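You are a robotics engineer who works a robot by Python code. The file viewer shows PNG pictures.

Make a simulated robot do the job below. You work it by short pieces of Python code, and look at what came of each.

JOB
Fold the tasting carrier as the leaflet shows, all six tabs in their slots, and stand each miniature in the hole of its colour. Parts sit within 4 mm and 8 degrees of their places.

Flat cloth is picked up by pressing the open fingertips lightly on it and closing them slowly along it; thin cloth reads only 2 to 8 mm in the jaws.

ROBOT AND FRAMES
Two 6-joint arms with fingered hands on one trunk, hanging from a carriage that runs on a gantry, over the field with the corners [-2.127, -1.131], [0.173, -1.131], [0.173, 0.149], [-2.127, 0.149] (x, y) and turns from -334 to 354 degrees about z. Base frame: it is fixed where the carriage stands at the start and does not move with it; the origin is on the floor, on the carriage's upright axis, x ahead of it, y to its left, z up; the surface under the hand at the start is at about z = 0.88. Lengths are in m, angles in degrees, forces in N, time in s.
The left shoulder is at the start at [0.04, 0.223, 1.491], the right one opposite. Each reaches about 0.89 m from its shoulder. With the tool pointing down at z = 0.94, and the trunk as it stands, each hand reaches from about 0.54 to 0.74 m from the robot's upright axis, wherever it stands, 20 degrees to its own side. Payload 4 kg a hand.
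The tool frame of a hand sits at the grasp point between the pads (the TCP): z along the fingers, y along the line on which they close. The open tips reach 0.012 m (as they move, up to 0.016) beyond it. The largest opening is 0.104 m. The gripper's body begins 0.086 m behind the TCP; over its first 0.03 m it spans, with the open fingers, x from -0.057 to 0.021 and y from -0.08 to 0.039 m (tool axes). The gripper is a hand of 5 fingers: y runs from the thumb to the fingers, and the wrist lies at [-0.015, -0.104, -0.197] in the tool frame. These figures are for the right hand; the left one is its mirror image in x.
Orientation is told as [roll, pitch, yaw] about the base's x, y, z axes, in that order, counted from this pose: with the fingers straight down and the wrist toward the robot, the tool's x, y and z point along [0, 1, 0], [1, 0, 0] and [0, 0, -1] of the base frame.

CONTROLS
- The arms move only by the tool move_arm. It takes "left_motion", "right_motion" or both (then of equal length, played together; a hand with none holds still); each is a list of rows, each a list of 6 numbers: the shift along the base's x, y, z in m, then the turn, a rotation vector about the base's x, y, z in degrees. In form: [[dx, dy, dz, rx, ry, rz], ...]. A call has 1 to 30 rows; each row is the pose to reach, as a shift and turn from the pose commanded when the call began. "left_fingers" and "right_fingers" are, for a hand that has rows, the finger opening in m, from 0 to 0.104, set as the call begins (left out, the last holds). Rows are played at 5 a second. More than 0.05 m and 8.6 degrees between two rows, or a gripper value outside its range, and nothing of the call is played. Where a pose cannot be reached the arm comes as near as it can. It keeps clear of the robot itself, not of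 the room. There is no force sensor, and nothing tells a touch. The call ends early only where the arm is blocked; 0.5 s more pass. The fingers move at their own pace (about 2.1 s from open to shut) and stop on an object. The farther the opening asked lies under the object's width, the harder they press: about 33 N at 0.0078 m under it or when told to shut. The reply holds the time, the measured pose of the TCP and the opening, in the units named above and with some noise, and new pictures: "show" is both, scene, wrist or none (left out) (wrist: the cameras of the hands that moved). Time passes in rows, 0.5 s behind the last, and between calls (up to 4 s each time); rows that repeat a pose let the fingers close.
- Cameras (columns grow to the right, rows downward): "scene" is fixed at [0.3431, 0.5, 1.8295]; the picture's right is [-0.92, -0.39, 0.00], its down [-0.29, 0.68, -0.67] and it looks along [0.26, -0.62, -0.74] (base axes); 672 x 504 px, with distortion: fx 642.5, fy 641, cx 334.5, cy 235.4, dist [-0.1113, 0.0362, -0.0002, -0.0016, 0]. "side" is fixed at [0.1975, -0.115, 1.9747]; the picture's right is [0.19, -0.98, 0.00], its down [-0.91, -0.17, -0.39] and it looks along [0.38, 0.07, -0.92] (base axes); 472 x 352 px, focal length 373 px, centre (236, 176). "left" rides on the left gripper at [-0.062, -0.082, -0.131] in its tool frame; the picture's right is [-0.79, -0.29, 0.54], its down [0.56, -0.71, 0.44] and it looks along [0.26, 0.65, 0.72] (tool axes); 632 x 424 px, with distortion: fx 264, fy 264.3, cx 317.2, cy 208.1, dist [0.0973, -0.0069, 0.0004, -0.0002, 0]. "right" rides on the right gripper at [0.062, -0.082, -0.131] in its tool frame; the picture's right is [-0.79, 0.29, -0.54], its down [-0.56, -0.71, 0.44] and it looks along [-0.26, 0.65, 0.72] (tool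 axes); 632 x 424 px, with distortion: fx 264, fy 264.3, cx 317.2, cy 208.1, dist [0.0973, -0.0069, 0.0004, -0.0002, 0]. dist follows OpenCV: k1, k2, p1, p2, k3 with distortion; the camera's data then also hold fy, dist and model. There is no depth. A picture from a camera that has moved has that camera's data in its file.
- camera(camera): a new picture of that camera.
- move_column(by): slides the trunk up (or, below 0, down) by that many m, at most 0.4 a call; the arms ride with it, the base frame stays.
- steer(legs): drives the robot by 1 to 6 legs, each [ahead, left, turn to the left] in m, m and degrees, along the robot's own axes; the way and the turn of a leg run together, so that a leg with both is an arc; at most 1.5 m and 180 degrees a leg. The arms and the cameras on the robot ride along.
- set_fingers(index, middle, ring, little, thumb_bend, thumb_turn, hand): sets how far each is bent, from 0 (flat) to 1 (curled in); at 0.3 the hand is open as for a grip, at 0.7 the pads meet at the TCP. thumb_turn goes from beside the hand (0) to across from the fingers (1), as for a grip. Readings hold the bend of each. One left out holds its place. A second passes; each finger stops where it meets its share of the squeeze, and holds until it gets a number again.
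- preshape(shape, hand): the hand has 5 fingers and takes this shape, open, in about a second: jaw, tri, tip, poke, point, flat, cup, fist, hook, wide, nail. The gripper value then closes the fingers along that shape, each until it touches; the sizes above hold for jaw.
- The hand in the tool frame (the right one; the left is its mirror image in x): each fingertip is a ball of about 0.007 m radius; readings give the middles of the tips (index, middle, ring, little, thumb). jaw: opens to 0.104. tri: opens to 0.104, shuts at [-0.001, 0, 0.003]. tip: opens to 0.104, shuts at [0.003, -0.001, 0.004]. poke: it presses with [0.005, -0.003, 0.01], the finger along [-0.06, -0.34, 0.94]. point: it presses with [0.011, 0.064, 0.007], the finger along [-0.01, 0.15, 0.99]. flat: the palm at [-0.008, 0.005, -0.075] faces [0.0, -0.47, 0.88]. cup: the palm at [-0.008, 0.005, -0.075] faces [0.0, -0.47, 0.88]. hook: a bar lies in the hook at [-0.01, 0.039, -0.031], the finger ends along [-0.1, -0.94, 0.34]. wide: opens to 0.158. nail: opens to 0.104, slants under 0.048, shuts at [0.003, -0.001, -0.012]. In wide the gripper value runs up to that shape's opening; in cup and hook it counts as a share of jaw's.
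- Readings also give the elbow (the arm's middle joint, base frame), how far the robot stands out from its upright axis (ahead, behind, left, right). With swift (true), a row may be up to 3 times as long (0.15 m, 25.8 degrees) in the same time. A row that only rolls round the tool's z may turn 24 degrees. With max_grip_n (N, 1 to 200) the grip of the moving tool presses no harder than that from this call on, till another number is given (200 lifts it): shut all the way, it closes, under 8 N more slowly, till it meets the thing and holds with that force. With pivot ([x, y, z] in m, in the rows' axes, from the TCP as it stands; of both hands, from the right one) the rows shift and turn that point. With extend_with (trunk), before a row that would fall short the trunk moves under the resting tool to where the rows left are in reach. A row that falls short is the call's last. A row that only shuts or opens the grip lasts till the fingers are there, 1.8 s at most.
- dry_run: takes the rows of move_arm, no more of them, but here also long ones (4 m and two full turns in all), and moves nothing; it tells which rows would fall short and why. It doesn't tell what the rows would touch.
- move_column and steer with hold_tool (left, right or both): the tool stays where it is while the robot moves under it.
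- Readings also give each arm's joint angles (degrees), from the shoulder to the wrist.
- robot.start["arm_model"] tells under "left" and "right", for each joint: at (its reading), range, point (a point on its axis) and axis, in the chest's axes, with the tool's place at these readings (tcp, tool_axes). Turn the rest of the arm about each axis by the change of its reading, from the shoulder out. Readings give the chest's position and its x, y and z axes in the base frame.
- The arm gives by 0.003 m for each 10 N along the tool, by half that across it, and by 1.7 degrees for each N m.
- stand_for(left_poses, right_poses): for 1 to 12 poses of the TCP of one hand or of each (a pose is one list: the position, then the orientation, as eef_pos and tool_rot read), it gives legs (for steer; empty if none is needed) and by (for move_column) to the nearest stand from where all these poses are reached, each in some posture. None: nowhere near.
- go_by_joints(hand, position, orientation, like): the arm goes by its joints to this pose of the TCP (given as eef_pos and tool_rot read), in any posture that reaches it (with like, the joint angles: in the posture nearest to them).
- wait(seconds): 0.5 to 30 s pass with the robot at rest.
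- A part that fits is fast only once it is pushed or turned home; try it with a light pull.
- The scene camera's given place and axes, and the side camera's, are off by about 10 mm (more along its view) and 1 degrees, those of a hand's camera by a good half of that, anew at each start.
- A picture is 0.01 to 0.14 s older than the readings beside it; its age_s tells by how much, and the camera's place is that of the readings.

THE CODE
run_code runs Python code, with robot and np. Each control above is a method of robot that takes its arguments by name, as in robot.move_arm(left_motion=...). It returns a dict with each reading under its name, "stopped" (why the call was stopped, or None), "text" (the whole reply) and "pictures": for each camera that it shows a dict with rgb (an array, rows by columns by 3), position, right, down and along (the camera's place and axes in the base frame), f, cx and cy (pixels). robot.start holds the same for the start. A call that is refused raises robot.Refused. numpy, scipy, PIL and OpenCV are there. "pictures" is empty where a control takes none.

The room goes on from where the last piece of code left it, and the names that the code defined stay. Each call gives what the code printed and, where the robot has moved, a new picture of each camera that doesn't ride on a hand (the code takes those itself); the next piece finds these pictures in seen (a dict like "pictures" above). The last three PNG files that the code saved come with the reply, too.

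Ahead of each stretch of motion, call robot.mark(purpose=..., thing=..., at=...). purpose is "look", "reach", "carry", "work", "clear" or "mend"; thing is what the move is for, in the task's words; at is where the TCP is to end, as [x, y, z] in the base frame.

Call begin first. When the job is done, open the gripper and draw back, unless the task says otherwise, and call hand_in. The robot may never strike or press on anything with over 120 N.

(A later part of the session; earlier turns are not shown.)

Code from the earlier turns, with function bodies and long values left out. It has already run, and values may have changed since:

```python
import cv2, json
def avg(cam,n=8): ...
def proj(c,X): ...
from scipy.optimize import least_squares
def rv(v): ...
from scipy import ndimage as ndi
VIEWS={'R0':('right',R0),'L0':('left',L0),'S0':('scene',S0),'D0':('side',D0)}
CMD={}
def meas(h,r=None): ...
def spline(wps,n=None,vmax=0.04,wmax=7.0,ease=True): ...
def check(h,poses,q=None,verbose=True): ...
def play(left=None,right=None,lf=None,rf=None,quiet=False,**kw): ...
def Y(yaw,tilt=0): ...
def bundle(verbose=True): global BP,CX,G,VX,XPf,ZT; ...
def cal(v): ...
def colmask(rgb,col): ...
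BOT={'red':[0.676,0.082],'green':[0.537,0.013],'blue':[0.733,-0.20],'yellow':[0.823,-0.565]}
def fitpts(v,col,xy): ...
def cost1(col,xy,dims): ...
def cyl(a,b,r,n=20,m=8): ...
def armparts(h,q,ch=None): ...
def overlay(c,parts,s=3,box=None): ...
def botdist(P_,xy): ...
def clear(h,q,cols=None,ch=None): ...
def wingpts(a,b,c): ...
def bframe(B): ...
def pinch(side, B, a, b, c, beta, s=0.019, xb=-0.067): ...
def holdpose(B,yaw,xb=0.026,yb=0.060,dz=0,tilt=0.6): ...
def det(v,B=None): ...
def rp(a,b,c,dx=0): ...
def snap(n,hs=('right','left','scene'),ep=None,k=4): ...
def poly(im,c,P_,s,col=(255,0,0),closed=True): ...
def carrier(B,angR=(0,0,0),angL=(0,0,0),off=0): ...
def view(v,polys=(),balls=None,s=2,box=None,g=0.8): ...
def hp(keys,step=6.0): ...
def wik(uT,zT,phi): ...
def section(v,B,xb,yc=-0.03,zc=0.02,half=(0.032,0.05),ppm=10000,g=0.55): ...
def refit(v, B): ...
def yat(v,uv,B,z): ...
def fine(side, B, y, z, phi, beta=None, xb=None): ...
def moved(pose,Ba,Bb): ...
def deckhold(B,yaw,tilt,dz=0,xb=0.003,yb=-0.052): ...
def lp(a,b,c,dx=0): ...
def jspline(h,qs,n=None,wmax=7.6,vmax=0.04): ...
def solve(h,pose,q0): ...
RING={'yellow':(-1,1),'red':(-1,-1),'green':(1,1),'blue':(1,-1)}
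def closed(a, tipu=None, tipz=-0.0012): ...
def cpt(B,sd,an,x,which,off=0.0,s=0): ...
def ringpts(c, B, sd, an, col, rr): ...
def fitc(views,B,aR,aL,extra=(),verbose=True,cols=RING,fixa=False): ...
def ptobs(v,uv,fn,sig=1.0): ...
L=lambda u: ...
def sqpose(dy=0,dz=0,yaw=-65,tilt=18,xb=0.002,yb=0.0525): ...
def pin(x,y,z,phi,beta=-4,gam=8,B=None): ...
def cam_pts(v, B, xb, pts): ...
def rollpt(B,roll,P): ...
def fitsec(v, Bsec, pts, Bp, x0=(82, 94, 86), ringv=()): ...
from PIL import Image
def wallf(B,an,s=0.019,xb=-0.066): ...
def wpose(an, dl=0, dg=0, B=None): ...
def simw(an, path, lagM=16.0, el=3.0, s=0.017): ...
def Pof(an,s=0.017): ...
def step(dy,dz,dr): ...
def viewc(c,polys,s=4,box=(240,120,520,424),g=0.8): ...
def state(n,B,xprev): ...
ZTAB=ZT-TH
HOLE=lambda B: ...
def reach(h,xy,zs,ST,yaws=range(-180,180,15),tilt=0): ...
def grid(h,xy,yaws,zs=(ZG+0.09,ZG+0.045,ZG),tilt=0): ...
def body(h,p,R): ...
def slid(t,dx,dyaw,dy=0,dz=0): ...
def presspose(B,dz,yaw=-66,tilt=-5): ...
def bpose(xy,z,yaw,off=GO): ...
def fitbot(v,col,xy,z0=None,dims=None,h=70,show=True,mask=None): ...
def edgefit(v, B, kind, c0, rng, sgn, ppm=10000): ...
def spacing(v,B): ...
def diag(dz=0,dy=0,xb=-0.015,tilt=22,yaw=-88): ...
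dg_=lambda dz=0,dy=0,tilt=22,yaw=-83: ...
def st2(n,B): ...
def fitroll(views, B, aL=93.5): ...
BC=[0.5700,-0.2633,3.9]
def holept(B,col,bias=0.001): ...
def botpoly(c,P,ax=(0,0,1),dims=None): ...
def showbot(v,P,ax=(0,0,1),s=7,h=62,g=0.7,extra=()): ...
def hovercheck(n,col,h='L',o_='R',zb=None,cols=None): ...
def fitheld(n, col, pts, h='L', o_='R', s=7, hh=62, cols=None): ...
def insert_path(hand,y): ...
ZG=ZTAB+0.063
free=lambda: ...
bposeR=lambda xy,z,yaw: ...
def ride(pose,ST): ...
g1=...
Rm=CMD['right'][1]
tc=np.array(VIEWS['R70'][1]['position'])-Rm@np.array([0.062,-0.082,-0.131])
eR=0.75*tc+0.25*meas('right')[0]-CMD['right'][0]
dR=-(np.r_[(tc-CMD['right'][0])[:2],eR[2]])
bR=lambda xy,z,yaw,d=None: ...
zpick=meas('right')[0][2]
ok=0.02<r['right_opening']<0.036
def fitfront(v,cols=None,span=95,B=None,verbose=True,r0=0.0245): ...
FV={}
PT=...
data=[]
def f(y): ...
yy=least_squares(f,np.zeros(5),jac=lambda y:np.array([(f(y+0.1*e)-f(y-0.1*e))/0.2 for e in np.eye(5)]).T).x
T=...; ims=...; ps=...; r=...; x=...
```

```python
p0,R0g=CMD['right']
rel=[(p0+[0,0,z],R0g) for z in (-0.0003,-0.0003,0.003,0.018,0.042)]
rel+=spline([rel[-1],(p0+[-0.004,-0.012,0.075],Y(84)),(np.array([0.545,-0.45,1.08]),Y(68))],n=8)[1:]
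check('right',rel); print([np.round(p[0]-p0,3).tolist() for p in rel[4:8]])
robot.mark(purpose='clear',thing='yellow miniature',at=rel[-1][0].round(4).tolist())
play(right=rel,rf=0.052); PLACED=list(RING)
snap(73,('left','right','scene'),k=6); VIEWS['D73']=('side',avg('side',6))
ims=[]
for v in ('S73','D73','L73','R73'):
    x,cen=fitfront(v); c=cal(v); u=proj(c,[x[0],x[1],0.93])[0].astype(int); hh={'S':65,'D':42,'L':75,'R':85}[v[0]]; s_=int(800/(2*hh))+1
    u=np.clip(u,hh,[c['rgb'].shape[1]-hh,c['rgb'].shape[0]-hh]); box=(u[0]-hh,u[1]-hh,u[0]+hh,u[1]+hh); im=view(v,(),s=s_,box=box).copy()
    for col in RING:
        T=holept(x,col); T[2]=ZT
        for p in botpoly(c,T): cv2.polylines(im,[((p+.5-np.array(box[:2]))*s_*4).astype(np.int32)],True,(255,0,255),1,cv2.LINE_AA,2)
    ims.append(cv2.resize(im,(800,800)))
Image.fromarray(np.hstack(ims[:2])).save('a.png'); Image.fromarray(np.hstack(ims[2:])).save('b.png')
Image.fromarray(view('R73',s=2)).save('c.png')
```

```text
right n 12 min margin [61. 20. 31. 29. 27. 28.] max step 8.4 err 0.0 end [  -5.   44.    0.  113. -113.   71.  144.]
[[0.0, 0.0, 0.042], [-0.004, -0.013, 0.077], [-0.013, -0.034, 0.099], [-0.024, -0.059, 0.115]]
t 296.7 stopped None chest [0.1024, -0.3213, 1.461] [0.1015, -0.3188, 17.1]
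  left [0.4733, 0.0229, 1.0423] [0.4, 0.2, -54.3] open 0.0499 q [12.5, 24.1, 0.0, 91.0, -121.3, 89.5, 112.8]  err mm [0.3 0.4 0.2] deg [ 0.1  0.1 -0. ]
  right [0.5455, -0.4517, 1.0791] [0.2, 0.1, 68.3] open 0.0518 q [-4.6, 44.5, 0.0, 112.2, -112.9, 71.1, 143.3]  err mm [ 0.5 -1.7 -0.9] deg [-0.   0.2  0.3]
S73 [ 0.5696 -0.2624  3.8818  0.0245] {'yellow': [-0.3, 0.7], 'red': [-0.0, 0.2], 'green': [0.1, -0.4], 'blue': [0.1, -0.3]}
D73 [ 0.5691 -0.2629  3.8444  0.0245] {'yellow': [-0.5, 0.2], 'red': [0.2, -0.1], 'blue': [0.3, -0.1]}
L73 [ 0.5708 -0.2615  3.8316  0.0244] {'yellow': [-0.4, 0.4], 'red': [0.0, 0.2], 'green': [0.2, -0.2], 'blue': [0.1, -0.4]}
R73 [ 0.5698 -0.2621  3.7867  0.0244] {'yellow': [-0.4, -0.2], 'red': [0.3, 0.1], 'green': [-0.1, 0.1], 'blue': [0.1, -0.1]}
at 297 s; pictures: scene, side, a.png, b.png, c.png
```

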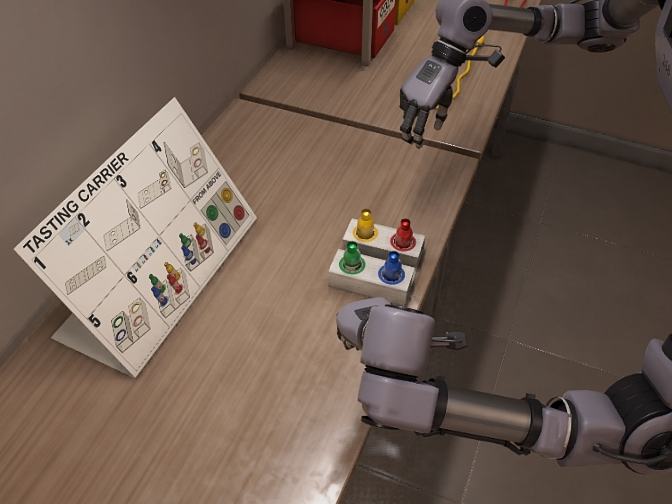

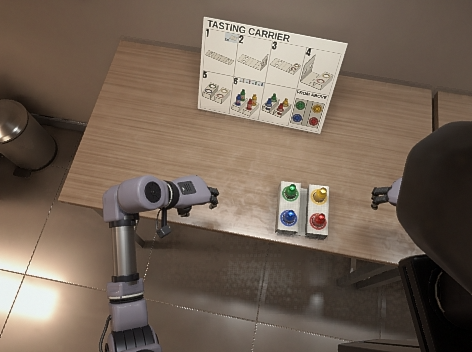

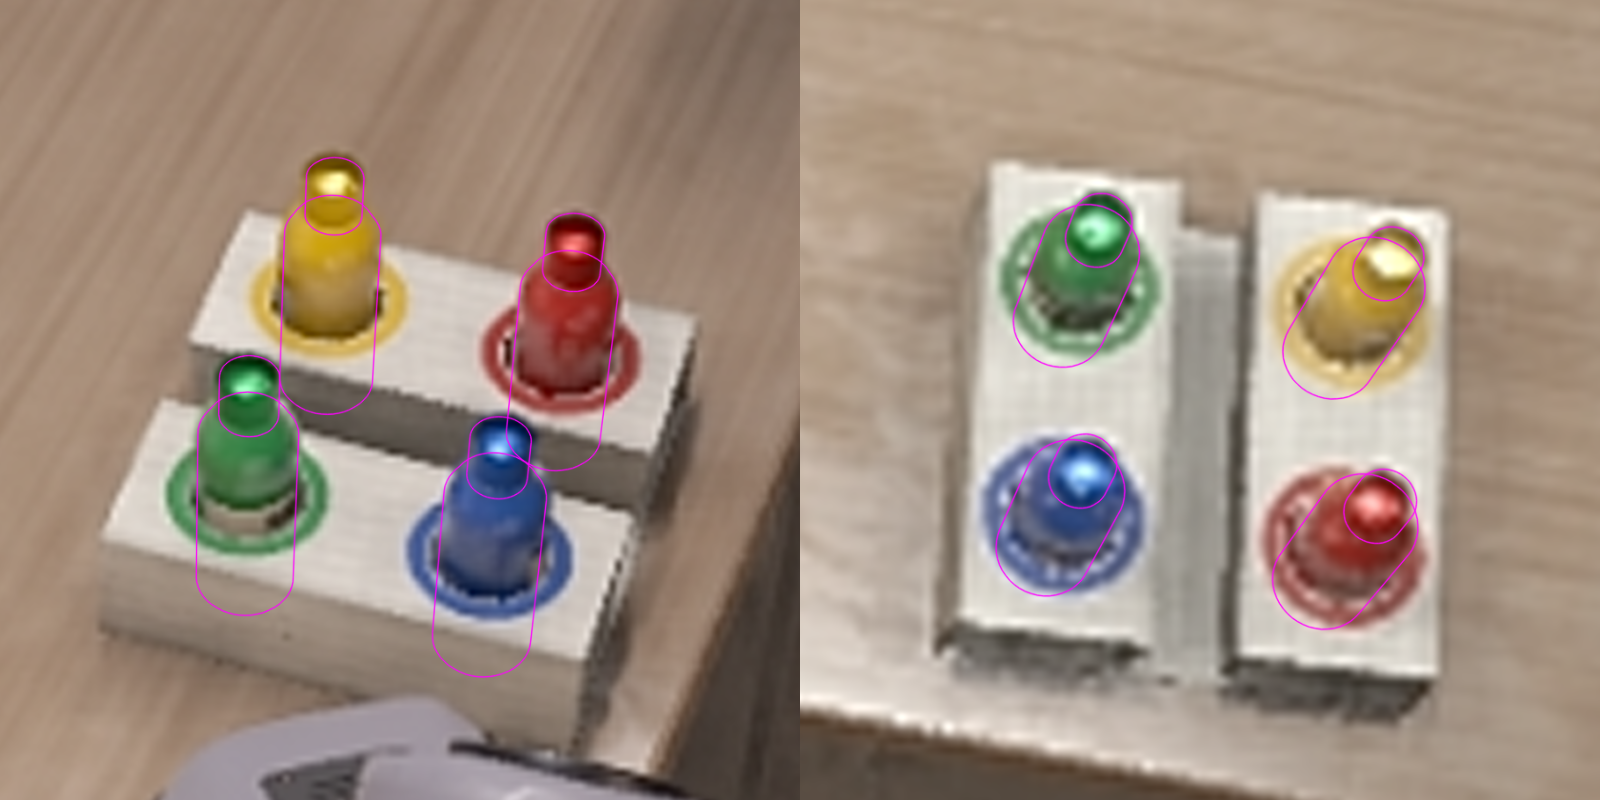

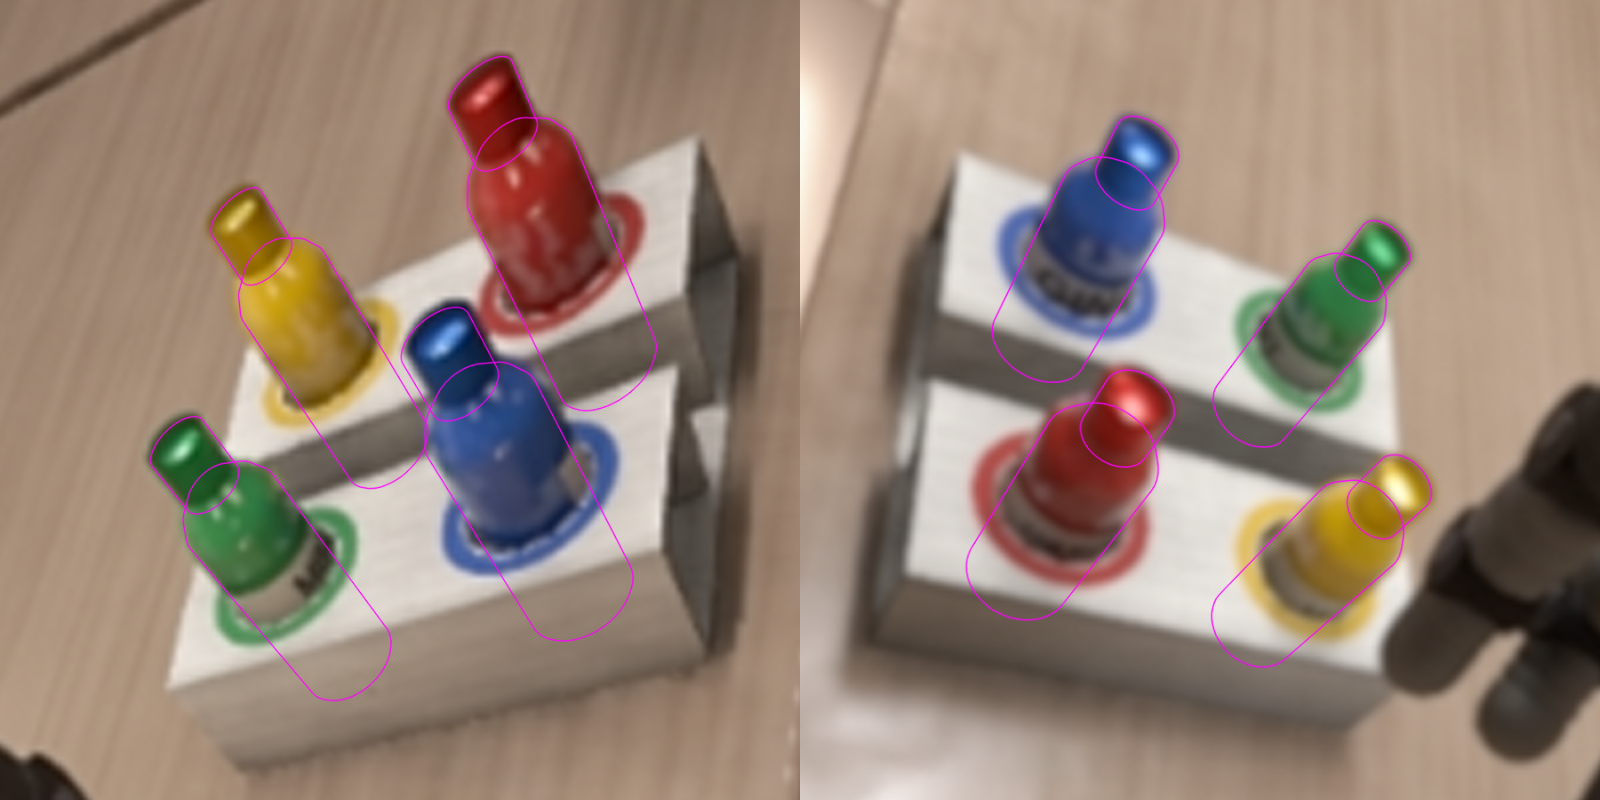

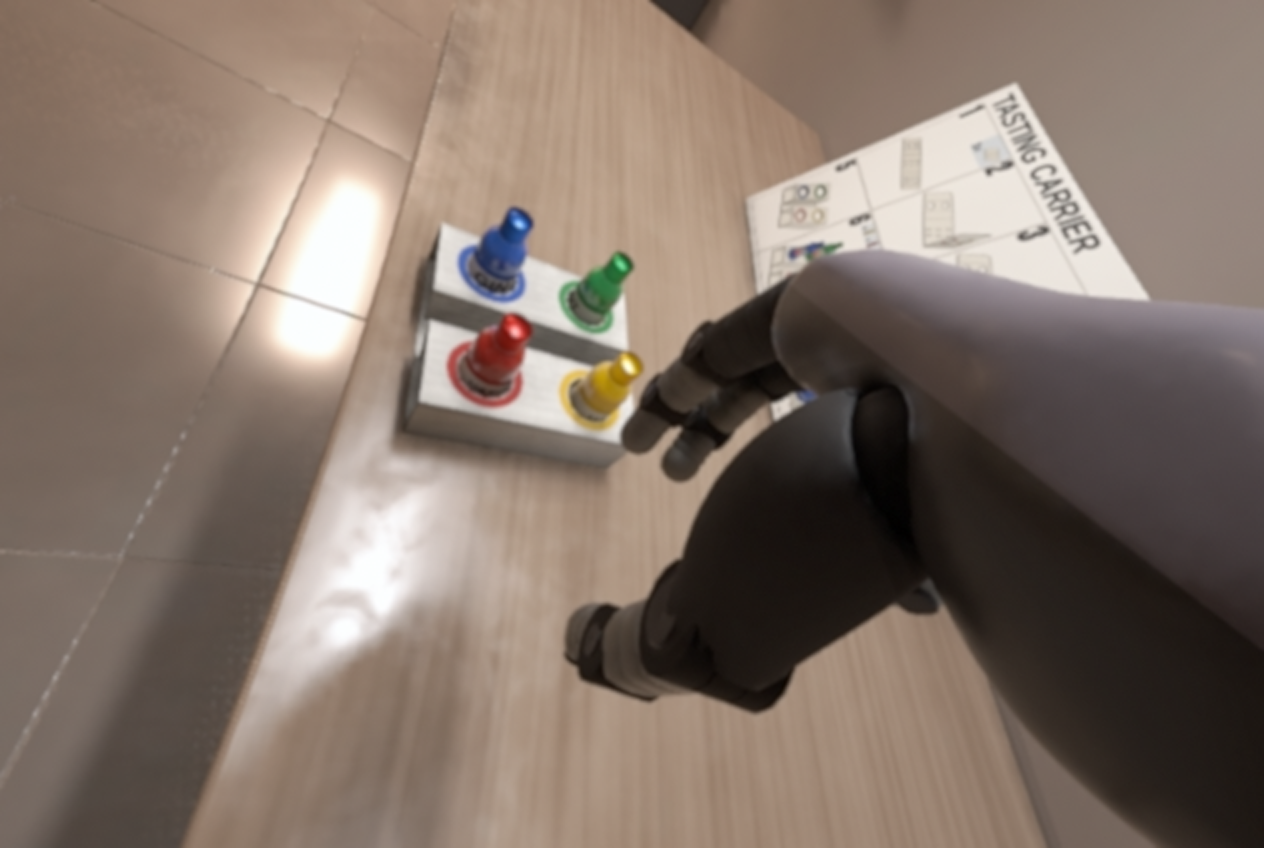

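Request:
hand_in()

```text
Handed in.
```

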